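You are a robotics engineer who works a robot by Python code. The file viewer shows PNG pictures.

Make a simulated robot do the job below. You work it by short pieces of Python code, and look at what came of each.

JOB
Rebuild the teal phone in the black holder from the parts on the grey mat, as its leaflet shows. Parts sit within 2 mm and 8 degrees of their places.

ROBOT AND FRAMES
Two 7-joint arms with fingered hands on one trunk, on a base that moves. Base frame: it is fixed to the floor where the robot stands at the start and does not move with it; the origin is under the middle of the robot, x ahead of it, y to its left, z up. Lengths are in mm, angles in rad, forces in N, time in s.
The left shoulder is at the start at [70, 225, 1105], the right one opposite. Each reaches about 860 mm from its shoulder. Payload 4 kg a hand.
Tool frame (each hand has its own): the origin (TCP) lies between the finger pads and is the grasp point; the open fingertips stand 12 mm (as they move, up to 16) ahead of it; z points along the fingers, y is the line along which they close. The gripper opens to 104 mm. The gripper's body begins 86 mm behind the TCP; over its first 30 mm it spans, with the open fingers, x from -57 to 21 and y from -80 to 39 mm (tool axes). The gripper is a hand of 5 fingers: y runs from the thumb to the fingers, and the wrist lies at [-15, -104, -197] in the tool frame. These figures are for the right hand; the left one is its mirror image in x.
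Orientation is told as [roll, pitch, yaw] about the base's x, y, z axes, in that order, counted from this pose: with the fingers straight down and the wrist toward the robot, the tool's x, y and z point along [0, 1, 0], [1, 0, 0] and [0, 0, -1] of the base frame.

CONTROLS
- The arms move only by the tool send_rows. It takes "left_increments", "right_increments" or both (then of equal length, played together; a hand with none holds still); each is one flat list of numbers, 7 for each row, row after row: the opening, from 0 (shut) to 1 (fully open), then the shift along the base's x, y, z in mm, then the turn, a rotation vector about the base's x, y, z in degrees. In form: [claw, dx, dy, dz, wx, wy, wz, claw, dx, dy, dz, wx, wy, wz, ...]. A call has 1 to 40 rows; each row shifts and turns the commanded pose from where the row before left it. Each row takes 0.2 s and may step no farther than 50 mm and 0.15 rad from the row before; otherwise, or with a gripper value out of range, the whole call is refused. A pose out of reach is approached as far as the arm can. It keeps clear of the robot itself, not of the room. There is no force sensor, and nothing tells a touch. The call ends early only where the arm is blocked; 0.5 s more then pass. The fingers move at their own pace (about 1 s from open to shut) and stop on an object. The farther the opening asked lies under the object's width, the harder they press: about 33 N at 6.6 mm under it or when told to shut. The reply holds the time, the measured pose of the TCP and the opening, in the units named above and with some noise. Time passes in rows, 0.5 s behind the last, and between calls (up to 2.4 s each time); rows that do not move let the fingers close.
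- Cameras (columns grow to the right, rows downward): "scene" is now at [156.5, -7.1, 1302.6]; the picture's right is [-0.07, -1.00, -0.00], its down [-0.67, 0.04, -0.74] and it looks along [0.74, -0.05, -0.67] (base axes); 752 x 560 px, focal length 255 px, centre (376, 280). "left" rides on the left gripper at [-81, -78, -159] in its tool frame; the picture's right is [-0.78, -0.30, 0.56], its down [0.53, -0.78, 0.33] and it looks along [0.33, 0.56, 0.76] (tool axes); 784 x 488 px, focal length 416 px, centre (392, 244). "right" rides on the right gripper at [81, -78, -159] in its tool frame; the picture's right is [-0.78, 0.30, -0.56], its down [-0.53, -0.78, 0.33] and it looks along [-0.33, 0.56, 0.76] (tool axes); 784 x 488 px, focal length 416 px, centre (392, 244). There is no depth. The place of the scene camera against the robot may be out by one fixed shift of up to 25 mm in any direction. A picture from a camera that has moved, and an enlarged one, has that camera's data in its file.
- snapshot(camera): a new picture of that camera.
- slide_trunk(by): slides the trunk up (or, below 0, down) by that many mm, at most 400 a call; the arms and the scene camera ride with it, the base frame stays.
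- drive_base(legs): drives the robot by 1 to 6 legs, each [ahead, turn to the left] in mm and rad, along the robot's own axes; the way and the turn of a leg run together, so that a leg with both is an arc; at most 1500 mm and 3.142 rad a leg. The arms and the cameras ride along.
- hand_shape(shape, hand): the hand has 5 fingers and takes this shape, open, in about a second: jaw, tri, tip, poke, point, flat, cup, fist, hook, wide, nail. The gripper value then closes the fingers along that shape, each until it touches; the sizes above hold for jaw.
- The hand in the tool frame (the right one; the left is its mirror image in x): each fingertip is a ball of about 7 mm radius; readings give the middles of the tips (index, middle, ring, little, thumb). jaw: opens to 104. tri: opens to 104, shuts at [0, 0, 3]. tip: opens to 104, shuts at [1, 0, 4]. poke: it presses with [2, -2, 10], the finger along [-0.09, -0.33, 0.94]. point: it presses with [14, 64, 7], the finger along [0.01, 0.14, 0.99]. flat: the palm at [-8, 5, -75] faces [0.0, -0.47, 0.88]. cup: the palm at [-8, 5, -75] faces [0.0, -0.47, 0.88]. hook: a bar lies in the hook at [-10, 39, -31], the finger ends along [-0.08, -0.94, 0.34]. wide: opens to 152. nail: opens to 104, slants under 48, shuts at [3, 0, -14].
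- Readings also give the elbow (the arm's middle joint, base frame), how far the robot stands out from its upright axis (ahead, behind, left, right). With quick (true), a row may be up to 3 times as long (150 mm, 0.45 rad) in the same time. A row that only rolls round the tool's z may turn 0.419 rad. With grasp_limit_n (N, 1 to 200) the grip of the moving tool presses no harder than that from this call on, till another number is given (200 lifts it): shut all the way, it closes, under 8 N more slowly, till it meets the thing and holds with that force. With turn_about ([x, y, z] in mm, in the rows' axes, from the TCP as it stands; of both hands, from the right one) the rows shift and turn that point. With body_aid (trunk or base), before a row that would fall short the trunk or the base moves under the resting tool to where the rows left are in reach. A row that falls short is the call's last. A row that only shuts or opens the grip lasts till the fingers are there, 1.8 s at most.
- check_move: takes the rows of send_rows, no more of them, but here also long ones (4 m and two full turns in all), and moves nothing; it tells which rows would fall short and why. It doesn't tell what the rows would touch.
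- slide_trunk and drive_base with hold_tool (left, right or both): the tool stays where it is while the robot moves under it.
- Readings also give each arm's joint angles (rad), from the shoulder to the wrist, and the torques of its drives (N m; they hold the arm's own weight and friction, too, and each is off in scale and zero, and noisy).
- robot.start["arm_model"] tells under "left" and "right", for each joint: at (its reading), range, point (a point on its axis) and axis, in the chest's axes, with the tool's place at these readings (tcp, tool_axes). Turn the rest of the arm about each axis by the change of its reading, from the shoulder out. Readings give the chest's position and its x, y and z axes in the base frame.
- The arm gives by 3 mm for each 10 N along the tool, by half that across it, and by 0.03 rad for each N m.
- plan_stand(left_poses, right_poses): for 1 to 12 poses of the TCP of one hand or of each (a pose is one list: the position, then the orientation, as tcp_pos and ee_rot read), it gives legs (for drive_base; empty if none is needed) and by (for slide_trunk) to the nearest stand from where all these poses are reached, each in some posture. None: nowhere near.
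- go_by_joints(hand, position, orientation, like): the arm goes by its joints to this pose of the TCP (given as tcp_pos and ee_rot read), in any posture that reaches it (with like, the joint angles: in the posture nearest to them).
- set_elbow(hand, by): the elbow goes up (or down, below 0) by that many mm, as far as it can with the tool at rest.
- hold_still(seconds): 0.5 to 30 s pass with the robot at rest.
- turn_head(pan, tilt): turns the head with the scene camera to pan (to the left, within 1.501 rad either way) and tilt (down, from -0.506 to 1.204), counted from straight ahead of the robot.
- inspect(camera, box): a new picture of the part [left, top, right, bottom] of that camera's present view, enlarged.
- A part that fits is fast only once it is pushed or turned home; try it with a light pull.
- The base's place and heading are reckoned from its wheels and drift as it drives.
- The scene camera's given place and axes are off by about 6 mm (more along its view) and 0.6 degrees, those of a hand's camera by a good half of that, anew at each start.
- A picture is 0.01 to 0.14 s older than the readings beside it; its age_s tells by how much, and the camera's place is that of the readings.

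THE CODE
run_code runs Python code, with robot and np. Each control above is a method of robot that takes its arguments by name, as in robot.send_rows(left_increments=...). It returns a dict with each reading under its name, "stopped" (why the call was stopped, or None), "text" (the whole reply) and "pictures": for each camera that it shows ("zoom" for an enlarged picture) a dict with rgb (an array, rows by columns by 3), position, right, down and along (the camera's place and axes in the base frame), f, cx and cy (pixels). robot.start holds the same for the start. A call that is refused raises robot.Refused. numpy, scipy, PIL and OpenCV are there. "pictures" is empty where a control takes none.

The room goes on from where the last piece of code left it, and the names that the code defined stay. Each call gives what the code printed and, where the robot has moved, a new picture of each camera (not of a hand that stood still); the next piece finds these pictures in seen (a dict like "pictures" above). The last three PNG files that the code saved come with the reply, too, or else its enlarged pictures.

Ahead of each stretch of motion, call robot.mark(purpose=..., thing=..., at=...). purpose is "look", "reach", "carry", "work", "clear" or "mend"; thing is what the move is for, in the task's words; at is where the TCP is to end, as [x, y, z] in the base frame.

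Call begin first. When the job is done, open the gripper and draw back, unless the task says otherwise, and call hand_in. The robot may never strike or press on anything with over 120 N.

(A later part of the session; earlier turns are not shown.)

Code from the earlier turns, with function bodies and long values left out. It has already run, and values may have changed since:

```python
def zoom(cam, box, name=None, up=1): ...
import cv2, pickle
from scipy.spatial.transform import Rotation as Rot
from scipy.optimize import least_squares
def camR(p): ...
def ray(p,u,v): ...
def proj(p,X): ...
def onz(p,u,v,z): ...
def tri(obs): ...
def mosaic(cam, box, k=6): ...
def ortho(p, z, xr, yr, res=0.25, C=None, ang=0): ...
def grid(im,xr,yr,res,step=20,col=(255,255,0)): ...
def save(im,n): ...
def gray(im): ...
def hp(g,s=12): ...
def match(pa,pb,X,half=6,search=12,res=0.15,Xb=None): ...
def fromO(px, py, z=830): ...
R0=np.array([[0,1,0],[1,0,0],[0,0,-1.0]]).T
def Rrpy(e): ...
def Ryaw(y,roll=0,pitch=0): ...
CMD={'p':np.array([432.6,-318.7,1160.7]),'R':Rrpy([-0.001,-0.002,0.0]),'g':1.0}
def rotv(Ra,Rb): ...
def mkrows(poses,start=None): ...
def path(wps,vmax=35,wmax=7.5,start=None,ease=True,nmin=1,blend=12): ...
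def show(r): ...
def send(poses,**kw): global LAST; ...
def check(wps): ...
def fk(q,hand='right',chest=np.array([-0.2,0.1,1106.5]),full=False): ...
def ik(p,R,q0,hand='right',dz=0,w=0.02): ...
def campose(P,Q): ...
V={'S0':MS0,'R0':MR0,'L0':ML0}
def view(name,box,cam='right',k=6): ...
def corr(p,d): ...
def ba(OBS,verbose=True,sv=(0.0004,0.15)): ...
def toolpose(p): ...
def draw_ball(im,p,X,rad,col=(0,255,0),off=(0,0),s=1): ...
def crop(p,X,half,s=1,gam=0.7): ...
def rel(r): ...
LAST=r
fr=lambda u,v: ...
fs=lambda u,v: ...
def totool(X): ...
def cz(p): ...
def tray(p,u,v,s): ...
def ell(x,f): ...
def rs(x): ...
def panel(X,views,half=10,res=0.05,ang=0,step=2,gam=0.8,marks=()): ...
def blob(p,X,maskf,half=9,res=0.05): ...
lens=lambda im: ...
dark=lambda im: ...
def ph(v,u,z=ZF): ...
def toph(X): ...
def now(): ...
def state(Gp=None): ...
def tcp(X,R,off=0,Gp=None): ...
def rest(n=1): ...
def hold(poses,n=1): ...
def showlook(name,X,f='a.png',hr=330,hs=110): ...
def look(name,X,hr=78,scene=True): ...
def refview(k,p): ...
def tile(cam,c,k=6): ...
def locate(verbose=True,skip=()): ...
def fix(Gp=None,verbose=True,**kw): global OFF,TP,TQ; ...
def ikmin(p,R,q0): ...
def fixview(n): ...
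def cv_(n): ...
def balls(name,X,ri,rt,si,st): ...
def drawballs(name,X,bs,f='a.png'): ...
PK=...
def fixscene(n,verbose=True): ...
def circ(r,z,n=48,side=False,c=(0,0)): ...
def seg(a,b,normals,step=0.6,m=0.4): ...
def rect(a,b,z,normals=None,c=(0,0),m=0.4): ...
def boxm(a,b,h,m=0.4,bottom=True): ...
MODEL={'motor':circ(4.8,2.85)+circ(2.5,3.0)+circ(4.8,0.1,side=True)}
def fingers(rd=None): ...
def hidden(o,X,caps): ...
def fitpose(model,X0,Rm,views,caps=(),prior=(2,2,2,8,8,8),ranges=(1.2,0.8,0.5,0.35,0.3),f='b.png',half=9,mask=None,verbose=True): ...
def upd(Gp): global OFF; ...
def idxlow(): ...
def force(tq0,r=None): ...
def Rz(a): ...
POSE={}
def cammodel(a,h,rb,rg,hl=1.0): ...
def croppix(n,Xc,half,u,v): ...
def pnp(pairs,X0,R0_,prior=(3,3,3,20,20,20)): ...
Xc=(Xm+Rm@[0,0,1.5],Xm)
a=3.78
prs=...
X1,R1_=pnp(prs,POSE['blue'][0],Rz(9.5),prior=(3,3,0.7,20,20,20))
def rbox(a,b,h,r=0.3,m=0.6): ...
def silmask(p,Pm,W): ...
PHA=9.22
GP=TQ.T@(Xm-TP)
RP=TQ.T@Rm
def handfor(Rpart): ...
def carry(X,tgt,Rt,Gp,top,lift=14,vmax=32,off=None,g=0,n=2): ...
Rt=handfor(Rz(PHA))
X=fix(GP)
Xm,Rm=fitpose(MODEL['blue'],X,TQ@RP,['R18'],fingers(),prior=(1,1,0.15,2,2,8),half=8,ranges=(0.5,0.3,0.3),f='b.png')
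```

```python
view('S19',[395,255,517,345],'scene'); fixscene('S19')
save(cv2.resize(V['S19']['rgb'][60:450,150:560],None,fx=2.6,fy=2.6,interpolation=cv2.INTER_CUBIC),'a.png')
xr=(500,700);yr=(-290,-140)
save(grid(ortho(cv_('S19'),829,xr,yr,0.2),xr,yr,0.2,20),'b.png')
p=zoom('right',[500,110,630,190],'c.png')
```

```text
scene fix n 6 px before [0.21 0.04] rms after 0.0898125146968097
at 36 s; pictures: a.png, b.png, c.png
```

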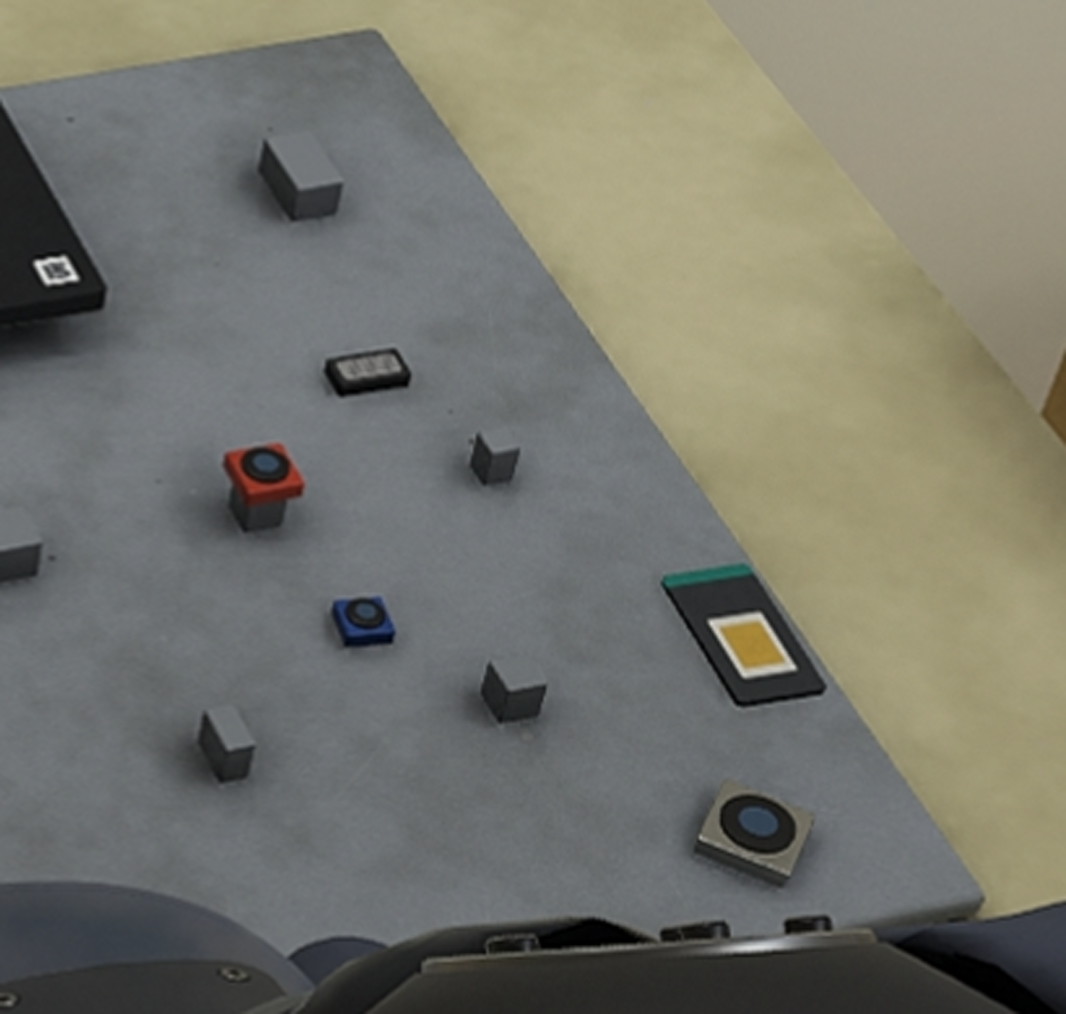

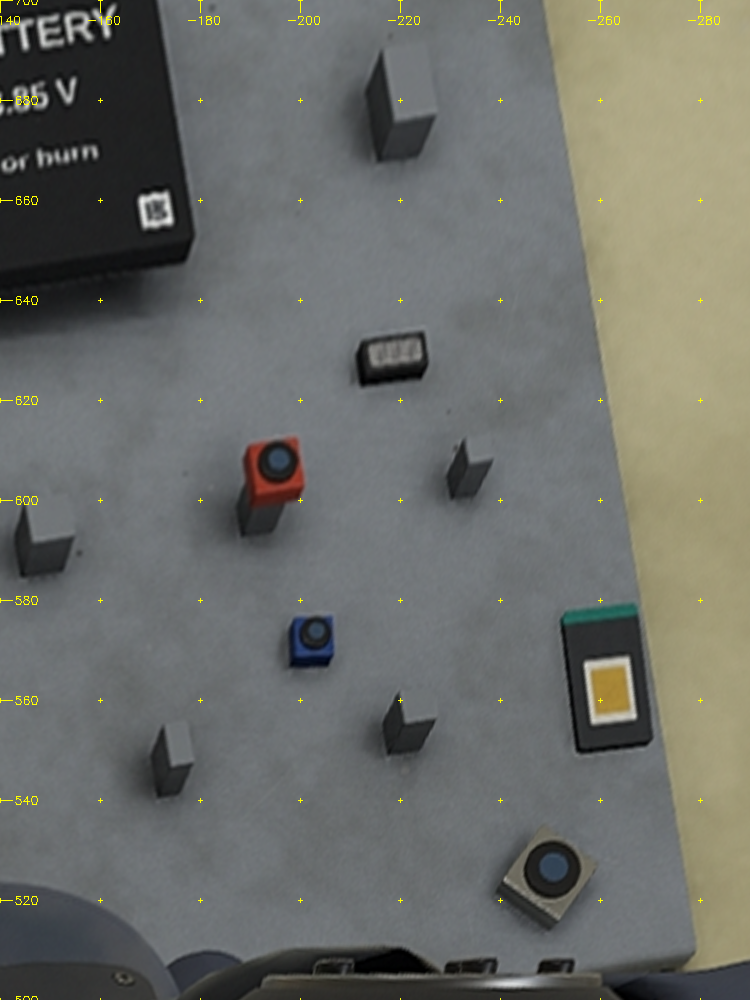

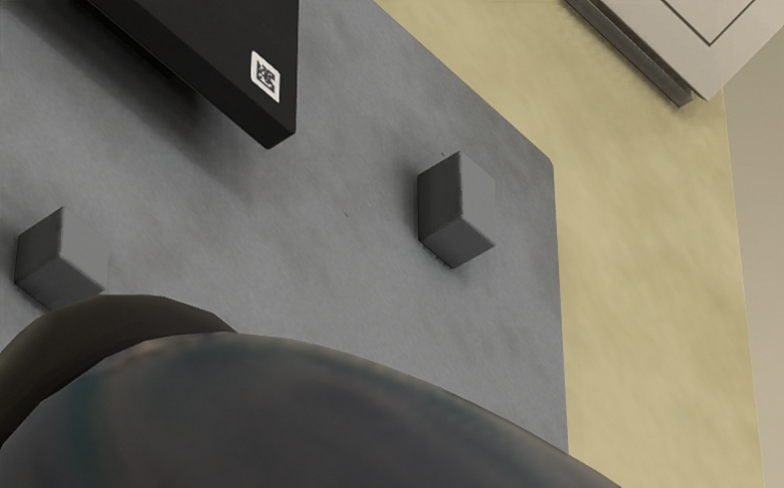

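```python
ZM=826.97
POSE['blue']=fitpose(MODEL['blue'],np.array([571.3,-201.8,ZM]),Rz(2),['S19'],prior=(2,2,0.01,.1,.1,8),half=8,f='b.png')
BL=POSE['blue'][0]; G=np.array([3.7,-1.5,-9.7]); Rb=Ryaw(92); off99=np.array([0.3,1.4,-0.7])
robot.mark(purpose="mend", thing="blue camera that fell on the mat", at=[float(x) for x in tcp(BL,Rb,off99)])
X=upd(G); g=15/104
send(hold(path([(tcp(X+[8,-4,22],Ryaw(8),OFF),Ryaw(8),0.05),(tcp(BL+[-8,4,48],Ryaw(87),off99),Ryaw(87),g),(tcp(BL+[0,0,16],Rb,off99),Rb,g)],vmax=30),2))
X=fix(); print(X-BL)
look('20',BL+[0,0,6]); fixview('R20'); fixscene('S20'); showlook('20',BL+[0,0,6])
POSE['blue']=fitpose(MODEL['blue'],BL,POSE['blue'][1],['R20','S19'],fingers(),prior=(2,2,0.01,.1,.1,8),half=8,f='b.png',ranges=(0.6,0.4,0.3))
```

```text
fit [ 571.93 -202.43  826.97] rpy [ 0.   -0.    3.23] moved [ 0.63 -0.63 -0.    0.   -0.    1.23] sd [0.07 0.05 0.01 0.1  0.1  1.5 ] n [128]
t 39.6 tcp [575.5, -203.7, 833.8] err [ 0.23 -1.5  -0.17] rpy [ 0.17 -0.17 91.79] gap 15.1 tips [  2.8  14.3 -13.7] [  2.3 -15.1 -14.7] stop None
   q [1.241, 0.756, -1.253, 1.292, 1.913, -1.311, -1.182] tq [17.27, 2.13, 6.01, 2.85, 0.45, 0.2, -0.08] elbow [308.6, -437.0, 1030.3] chest [0.7, 1.0, 1106.6]
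locate n 11 rot mrad [-1.12  0.75  0.9 ] shift [ 0.41  1.03 -0.44] sd [0.04 0.05 0.09] rms 0.03 []
grip point [ 571.96 -203.17  843.21] off [ 0.33  0.65 -0.46] rpy [ 0.13 -0.21 91.84]
[ 0.03 -0.75 16.24]
scene fix n 8 px before [0.24 0.05] rms after 0.08706197703244056
fit [ 571.94 -202.47  826.97] rpy [ 0.01 -0.02  2.35] moved [ 0.02 -0.04 -0.    0.01 -0.01 -0.89] sd [0.03 0.03 0.01 0.1  0.1  0.82] n [118, 128]
at 40 s; pictures: scene, right, a.png, b.png
```

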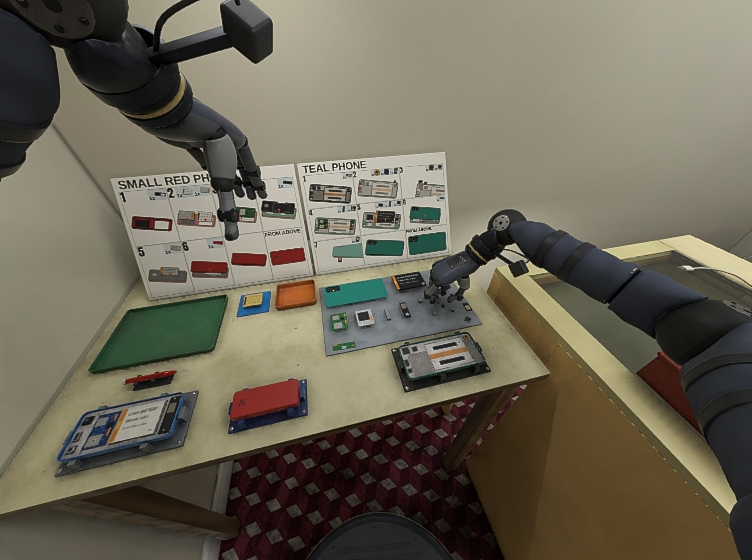

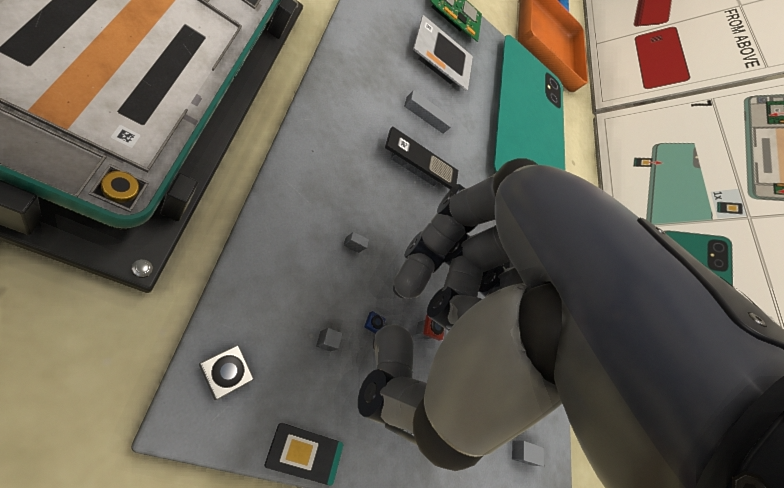

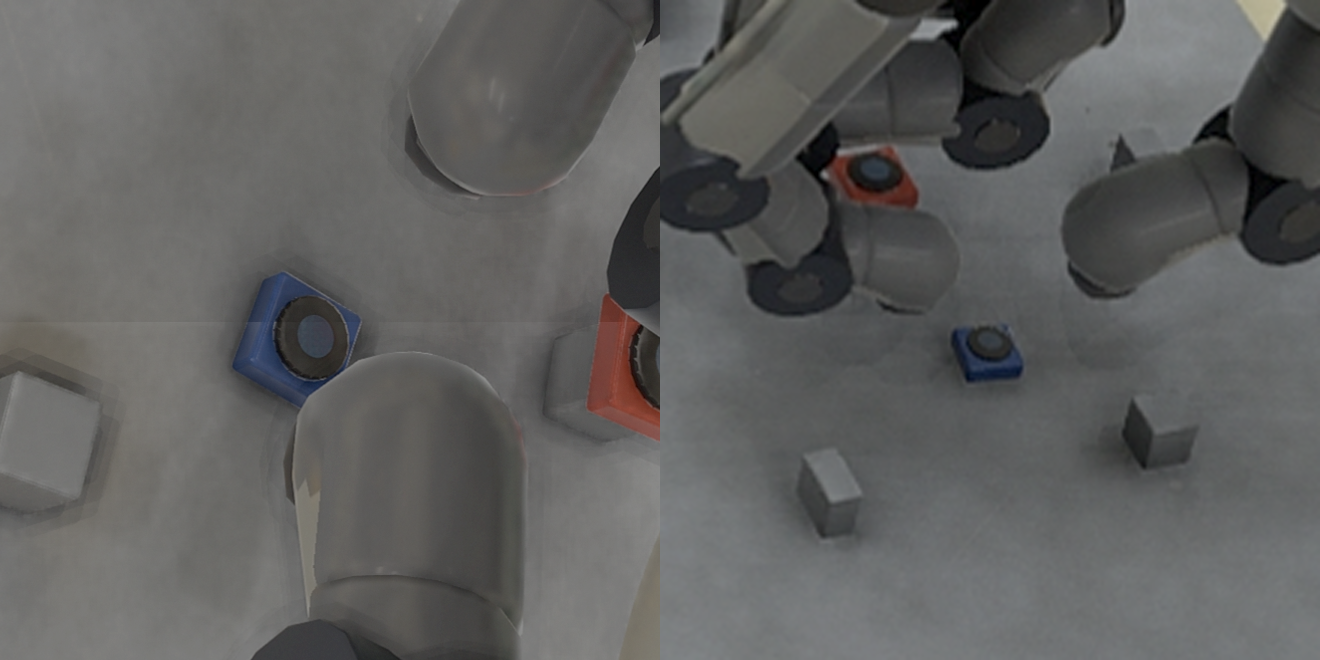

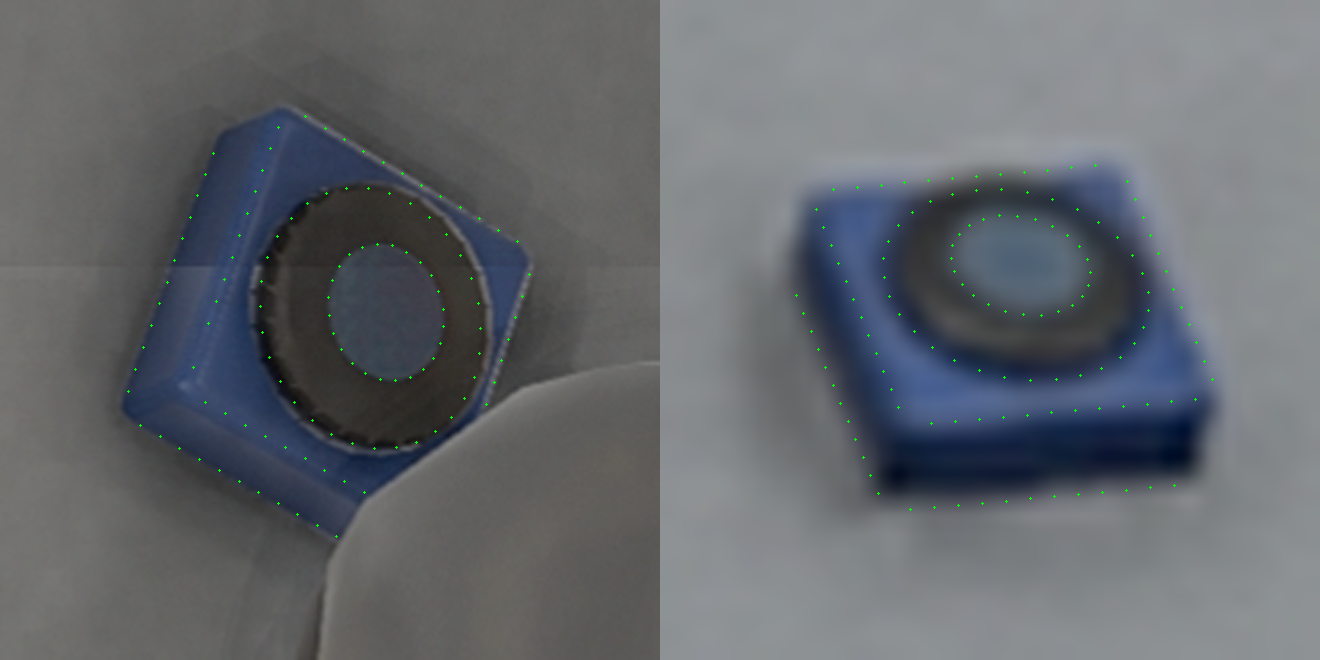

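```python
P3,Q3=toolpose(V['R3'])
Y,e=tri([(cv_('R3'),*fr(888,452)),(cv_('S3'),*fs(565,320))]); print('middle DIP',Q3.T@(Y-P3),e)
clear=-(Q3.T@(Y-P3))[2]-7-9.7-(839.4-ZM); print('clearance over red',clear)
assert clear>3
BL=POSE['blue'][0]; tq0=np.array(LAST['right_joint torques'])
send(hold(path([(tcp(BL+[0,0,10],Rb,OFF),Rb,g),(tcp(BL+[0,0,0.0],Rb,OFF),Rb,g)],vmax=6,blend=2),1))
X=fix(); print(X-BL, force(tq0))
look('21',BL+[0,0,3]); fixview('R21'); fixscene('S21'); showlook('21',BL+[0,0,3])
```

```text
middle DIP [ -0.62   2.92 -33.34] [0.06, 0.06]
clearance over red 4.209401070682187
t 40.7 tcp [574.8, -203.0, 817.4] err [-0.46 -1.5  -0.33] rpy [ 0.17 -0.17 91.79] gap 15.1 tips [  2.8  14.3 -13.7] [  2.3 -15.1 -14.7] stop None
   q [1.213, 0.75, -1.253, 1.279, 1.902, -1.292, -1.203] tq [17.49, 1.76, 6.35, 2.53, 0.48, 0.14, -0.13] elbow [309.6, -434.9, 1027.1] chest [0.6, 1.0, 1106.6]
locate n 10 rot mrad [-0.64  0.87  0.15] shift [-0.87  0.96  0.44] sd [0.03 0.05 0.09] rms 0.03 []
grip point [ 571.4  -203.06  827.35] off [-0.21  0.07 -0.08] rpy [ 0.12 -0.19 91.82]
[-0.54 -0.59  0.38] [ 0.04  0.2  -0.67]
scene fix n 8 px before [0.1  0.11] rms after 0.08140414044751713
at 41 s; pictures: scene, right, a.png
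```

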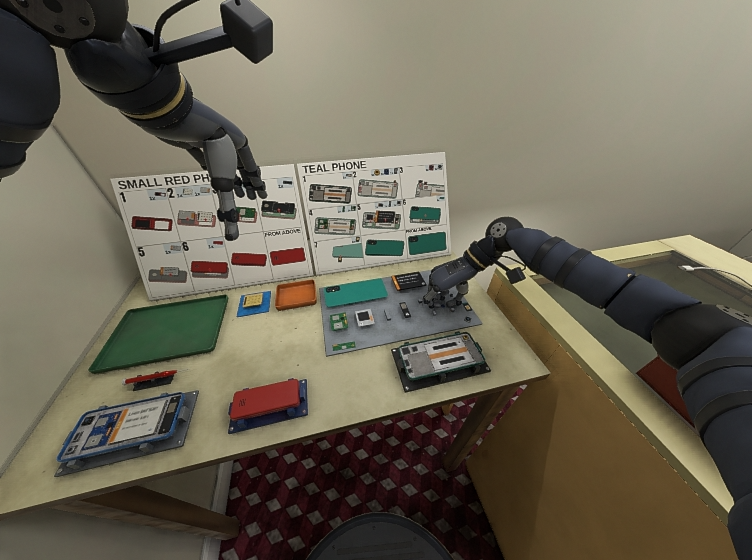

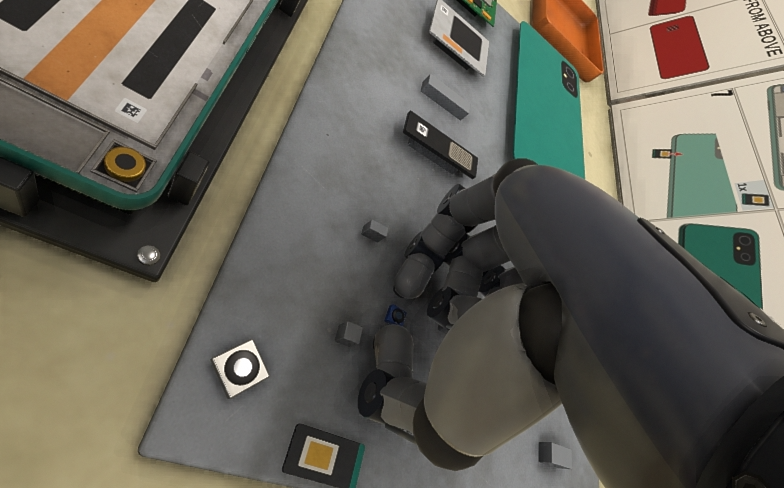

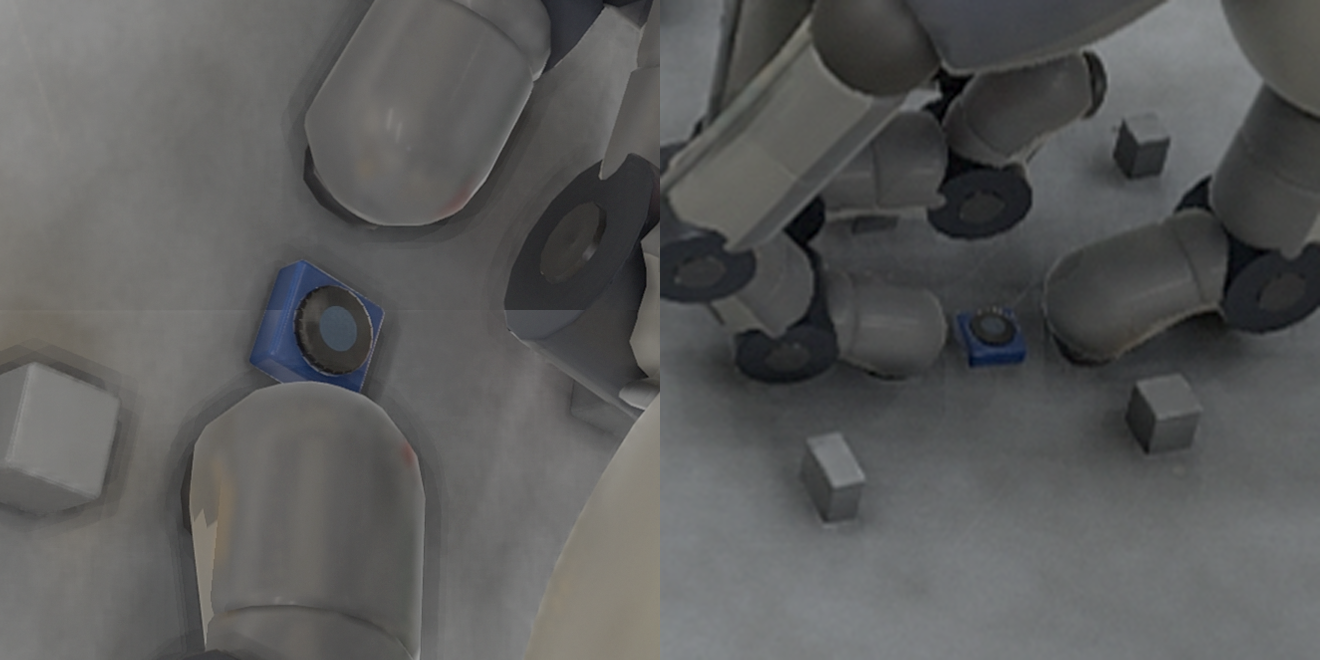

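```python
def fullpix(n,box):
    p=V[n]; l=392-p['cx']/6; t=244-p['cy']/6
    return p['rgb'][int((box[1]-t)*6):int((box[3]-t)*6),int((box[0]-l)*6):int((box[2]-l)*6)]
def cmpf(n1,n2,f='c.png',box=(365,272,440,375)):
    a,b=[(255*(fullpix(n,box)/255.)**0.6).astype(np.uint8) for n in(n1,n2)]
    e=cv2.Canny(cv2.GaussianBlur(cv2.cvtColor(a,cv2.COLOR_RGB2GRAY),(0,0),1.2),10,30)>0; c=b.copy(); c[e]=(0,255,0)
    save(np.hstack([a,b,c]),f)
cmpf('R20','R21')
_,o1=crop(cv_('R21'),BL+[0,0,3],330,1.0)
bb=balls('21',BL+[0,0,3],(398,133),(308,499),(890,326),(1107,298)); drawballs('21',BL,bb,'b.png')
```

```text
[  4.25  14.19 -15.68] [ 570.37 -187.41  833.39] [0.39, 0.39]
[  4.46 -15.65 -18.74] [ 571.11 -217.25  836.35] [0.09, 0.09]
at 41 s; pictures: c.png, b.png
```

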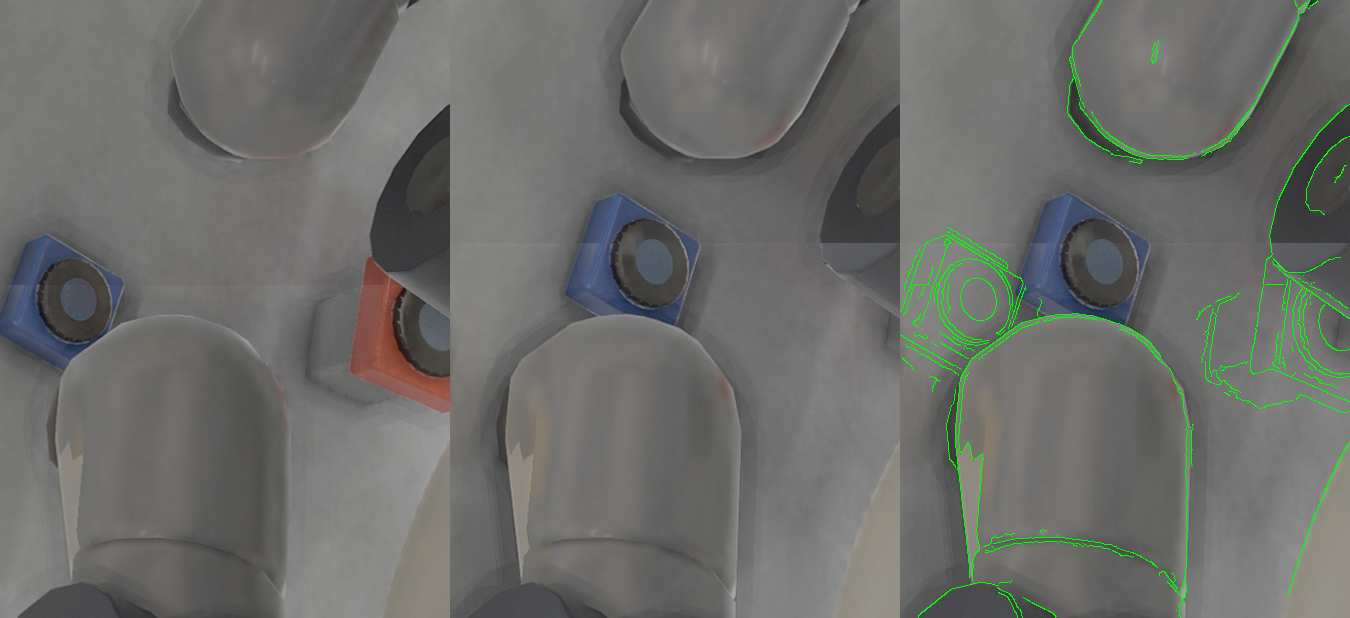

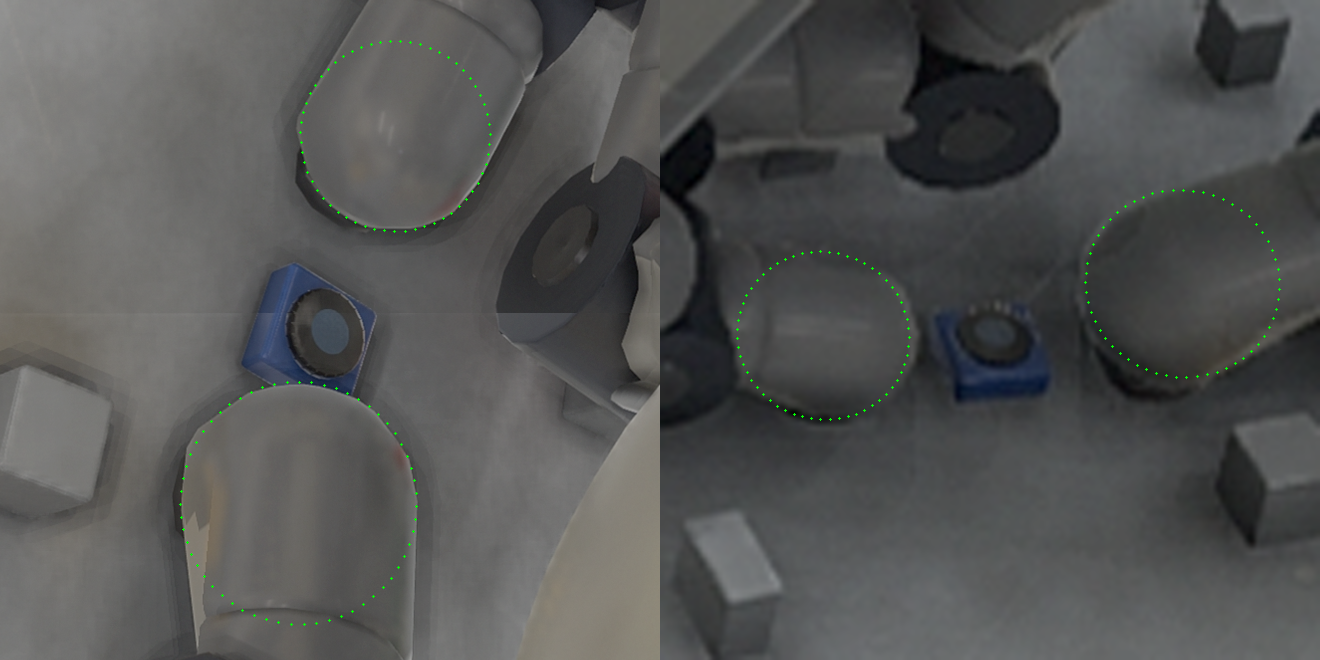

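```python
p=CMD['p']+[0,0,-1.3]
send([(p,Rb,g),(p,Rb,g)]+[(p,Rb,0.0)]*2,grasp_limit_n=5)
X=fix(); print(X-BL, force(tq0))
look('22',BL+[0,0,3]); fixview('R22'); fixscene('S22'); showlook('22',BL+[0,0,3])
Xm,Rm=fitpose(MODEL['blue'],BL,POSE['blue'][1],['R22','S22'],fingers(),prior=(2,2,2,8,8,8),half=8,f='b.png'); print(Xm-BL,TQ.T@(Xm-TP))
```

```text
t 42.5 tcp [574.7, -201.5, 818.7] err [-0.56 -0.    2.27] rpy [ 0.11 -0.29 91.79] gap 4.7 tips [  3.9   7.4 -13.3] [  1.6 -12.2 -14.8] stop None
   q [1.213, 0.747, -1.253, 1.278, 1.904, -1.29, -1.203] tq [15.74, 2.73, 4.82, 1.64, -0.14, -0.25, -0.19] elbow [311.3, -436.3, 1022.5] chest [-0.3, 2.0, 1107.9]
locate n 5 rot mrad [-0.22  0.33  0.94] shift [-0.05  1.3   1.21] sd [0.04 0.06 0.12] rms 0.04 []
grip point [ 571.87 -201.28  828.12] off [0.26 1.84 2.  ] rpy [ 0.04 -0.32 91.83]
[-0.07  1.19  1.15] [0.62 2.11 2.78]
scene fix n 8 px before [0.23 0.22] rms after 0.09599264496390832
fit [ 571.49 -201.65  827.05] rpy [6.86 6.48 8.79] moved [-0.45  0.82  0.08  6.18  7.13  6.04] sd [0.13 0.12 0.17 2.56 1.05 1.95] n [48, 69]
[-0.45  0.82  0.08] [ 4.09 -1.86 -8.63]
at 42 s; pictures: scene, right, a.png, b.png
```

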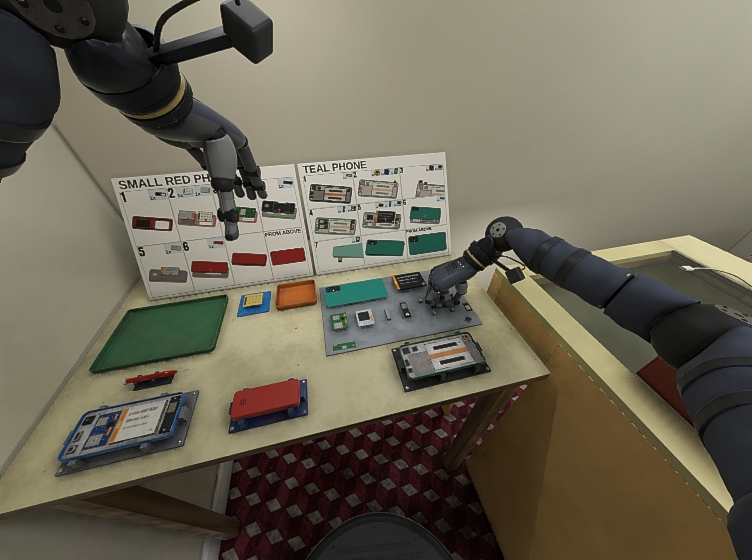

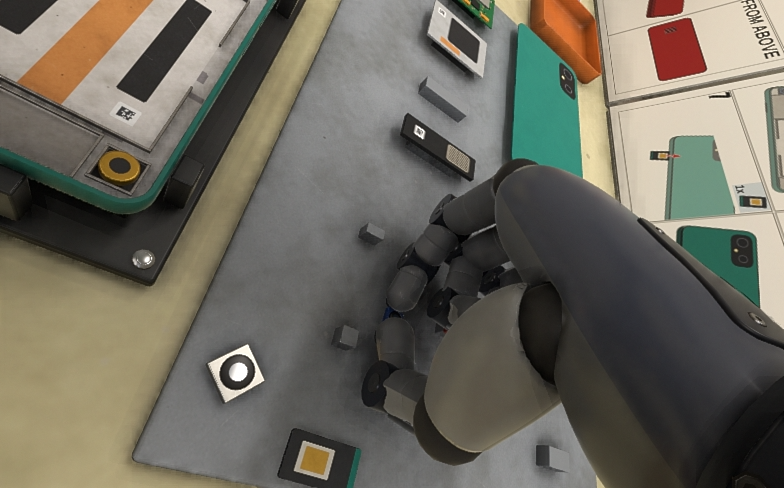

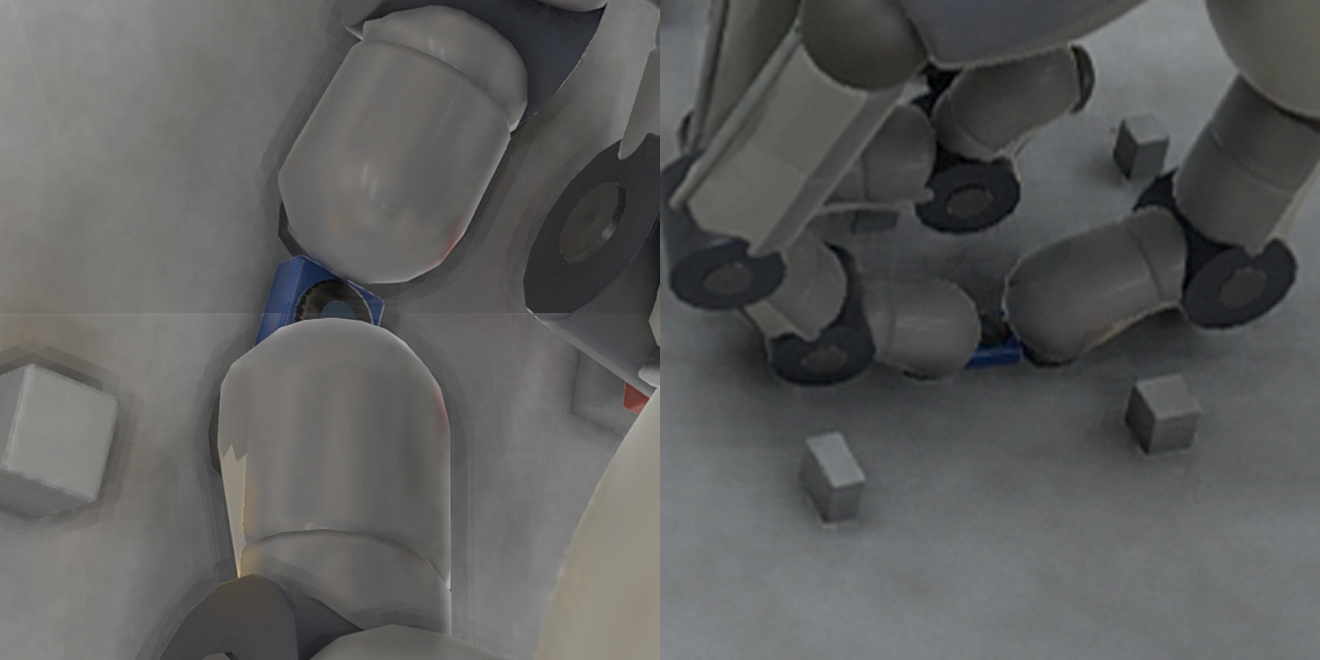

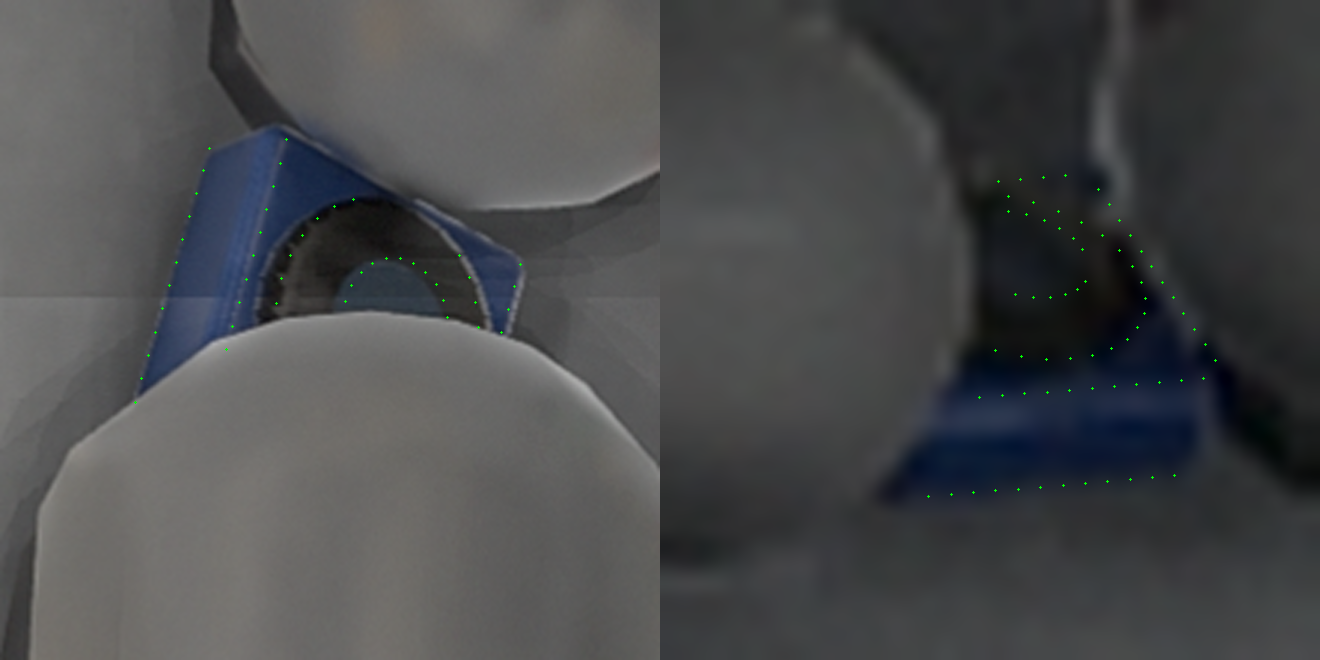

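```python
GP=TQ.T@(Xm-TP); RP=TQ.T@Rm
p=CMD['p']
send([(p+[0,0,z],Rb,0.0) for z in(3,10,18)])
X=fix(GP)
look('23',X+[0,0,3]); fixview('R23'); fixscene('S23'); showlook('23',X+[0,0,3])
Xm,Rm=fitpose(MODEL['blue'],X,TQ@RP,['R23','S23'],fingers(),prior=(2,2,2,8,8,8),half=8,f='b.png'); print(TQ.T@(Xm-TP))
cmpf('R22','R23')
```

```text
t 43.6 tcp [576.3, -203.1, 833.7] err [ 1.04 -1.6  -0.73] rpy [ 0.17 -0.17 91.79] gap 3.6 tips [  3.5   7.5 -13.9] [  2.2 -11.5 -14.9] stop None
   q [1.236, 0.754, -1.241, 1.293, 1.904, -1.316, -1.176] tq [17.85, 1.24, 6.32, 2.37, 0.56, 0.07, -0.1] elbow [313.1, -435.2, 1030.9] chest [0.2, 1.5, 1107.8]
locate n 11 rot mrad [-0.81  1.43  0.47] shift [-1.05  1.07  0.02] sd [0.04 0.05 0.09] rms 0.03 []
grip point [ 571.68 -202.87  843.05] off [ 0.44  0.63 -0.01] rpy [ 0.08 -0.18 91.8 ]
scene fix n 8 px before [0.08 0.08] rms after 0.08761034525365095
fit [ 571.84 -203.57  843.72] rpy [2.88 0.95 1.37] moved [ 0.16 -0.7   0.68 -3.33 -5.91 -7.12] sd [0.14 0.16 0.19 2.4  1.68 1.69] n [46, 60]
[ 3.96 -2.56 -9.31]
at 44 s; pictures: scene, right, a.png, b.png, c.png
```

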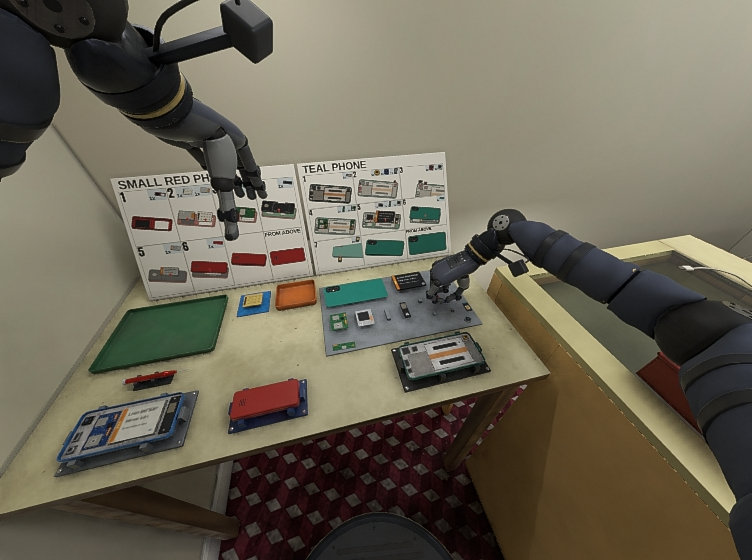

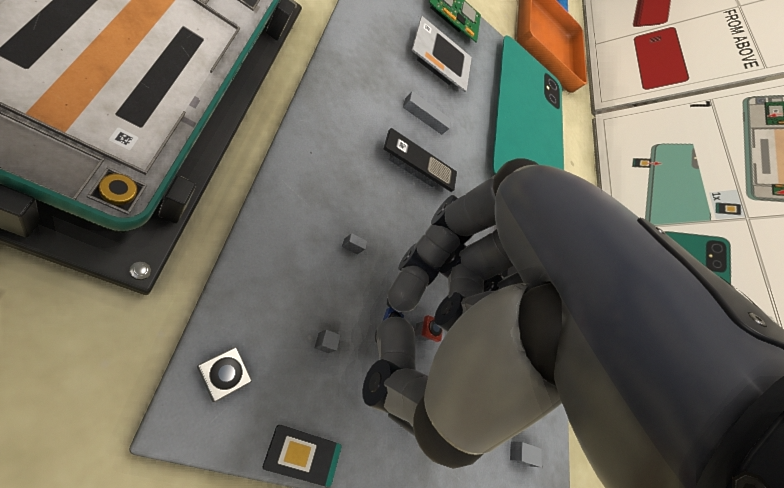

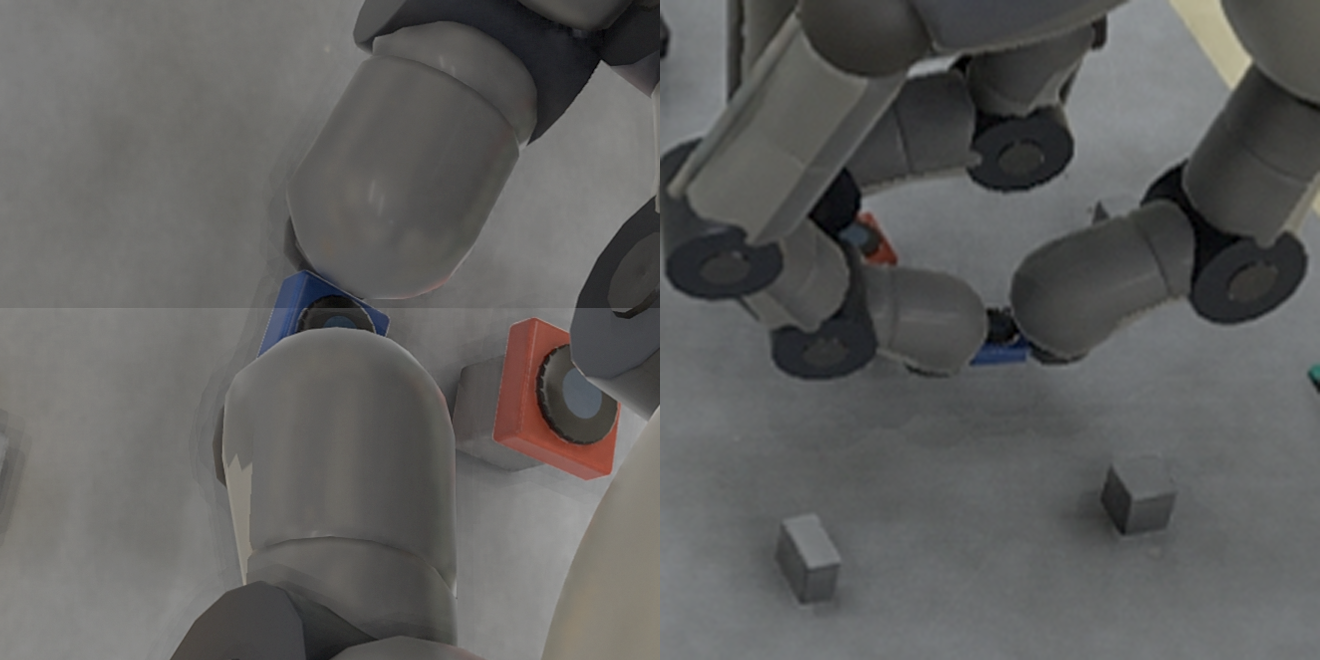

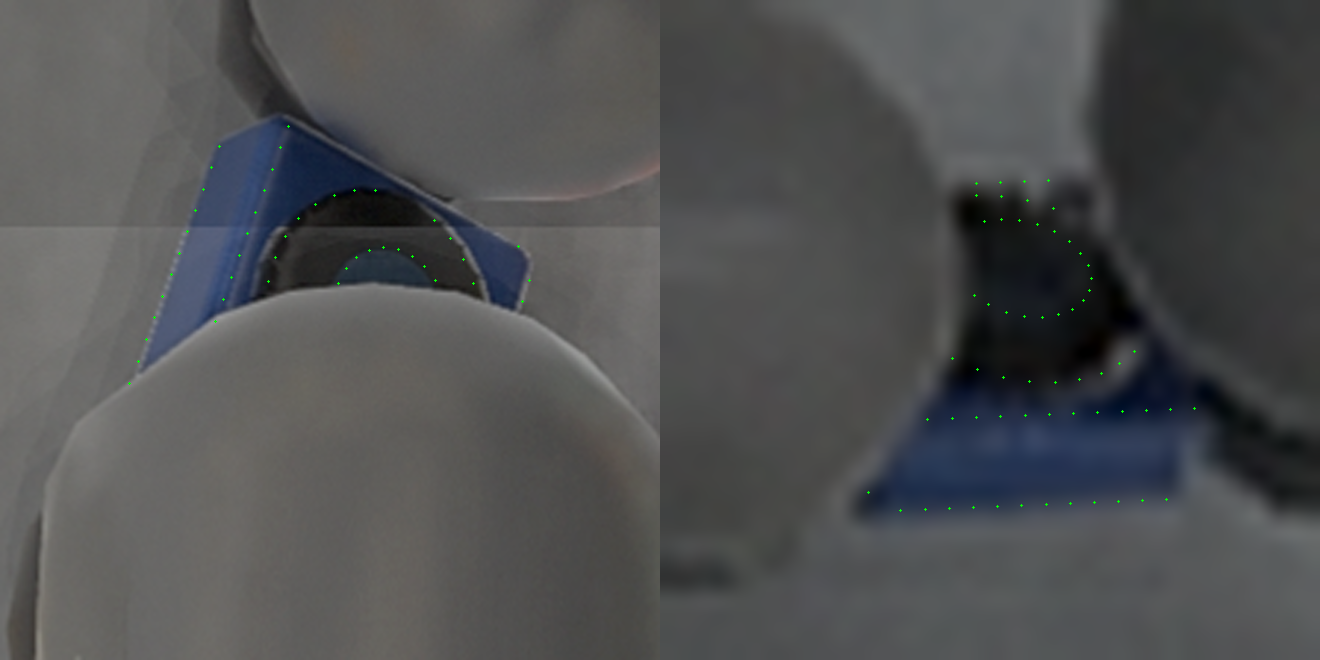

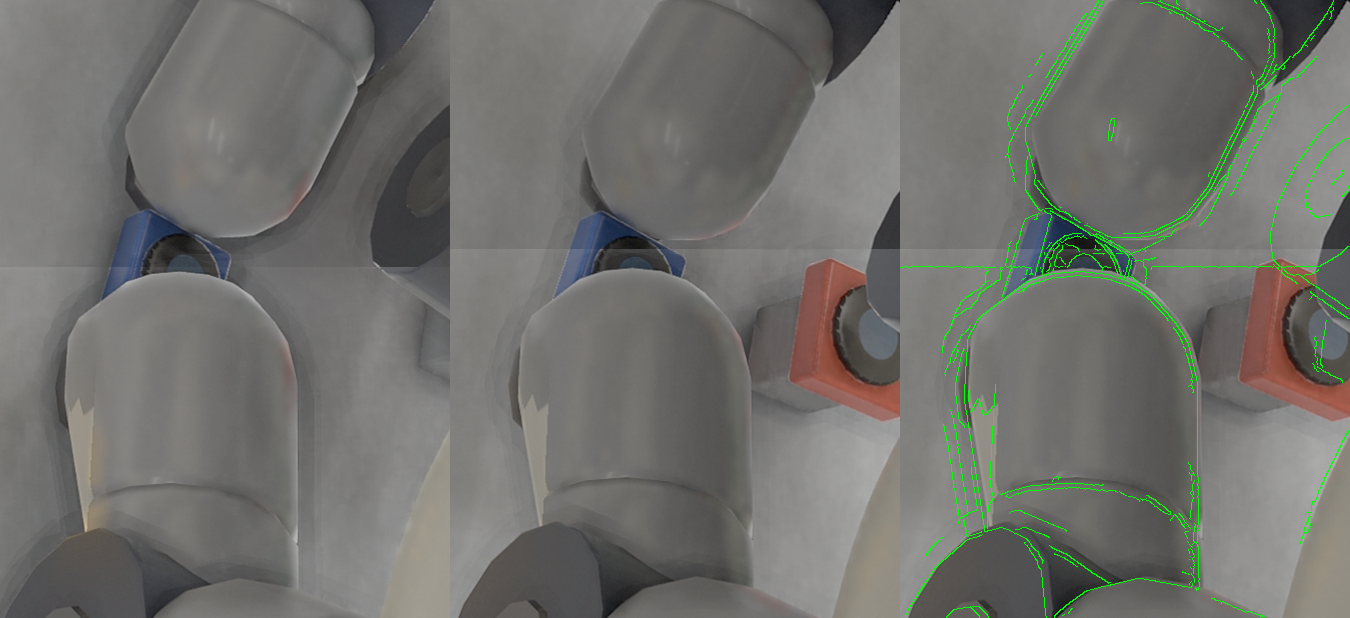

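```python
GP=TQ.T@(Xm-TP); RP=TQ.T@Rz(1.8); X=upd(GP)
RP=RP@Rz(90)   # the square camera is the same every quarter turn
Rt=handfor(Rz(PHA)); print(Rot.from_matrix(Rt@R0.T).as_euler('xyz',degrees=True))
Rt=Ryaw(9.2)
robot.mark(purpose="carry", thing="blue camera to its pocket", at=[float(x) for x in tcp(PK['blue']+[0,0,3],Rt,OFF,GP)])
off9=np.array([-0.3,-1.9,-0.7]); R=CMD['R']; tgt=PK['blue']+[0,0,10]
send(hold(path([(tcp(X+[-3,2,32],Ryaw(90),OFF,GP),Ryaw(90),0),(tcp(tgt+[5,-3,20],Ryaw(12),off9,GP),Ryaw(12),0),(tcp(tgt,Rt,off9,GP),Rt,0)],vmax=30),2))
X=fix(GP); print(X-PK['blue'])
look('24',X+[0,0,3],scene=False); fixview('R24')
Xm,Rm=fitpose(MODEL['blue'],X,TQ@RP,['R24'],fingers(),prior=(1,1,0.1,3,3,8),half=14,ranges=(0.5,0.3,0.3),f='b.png'); print(TQ.T@(Xm-TP))
cmpf('R23','R24')
save(panel(PK['blue']+[0,0,1.15],['R1','R24'],10,0.04,PHA,marks=[(4.7,4.7)]),'a.png')
```

```text
[0.   0.   9.42]
t 47.5 tcp [399.6, -90.7, 848.1] err [-0.32 -1.17  1.37] rpy [-0.4  -0.11  9.17] gap 3.3 tips [  3.5   7.5 -13.9] [  2.2 -11.5 -14.9] stop None
   q [1.187, 0.728, -1.447, 2.44, 0.634, -1.644, 1.447] tq [12.76, 1.27, 5.34, 2.4, -0.81, 0.0, -0.16] elbow [311.7, -428.0, 1009.9] chest [1.3, 1.2, 1105.9]
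locate n 10 rot mrad [ 0.54  0.15 -0.32] shift [-0.72 -0.88  1.05] sd [0.1  0.1  0.15] rms 0.05 []
grip point [396.21 -87.88 856.07] off [-0.55 -1.85  0.03] rpy [-0.31 -0.11  9.15]
[-0.25  0.05 10.73]
fit [396.36 -87.6  856.08] rpy [ 2.83 -6.33 12.7 ] moved [ 0.15  0.28  0.    4.37 -5.67  3.72] sd [0.26 0.11 0.1  1.48 4.29 2.65] n [43]
[ 4.21 -2.37 -9.32]
at 48 s; pictures: scene, right, b.png, c.png, a.png
```

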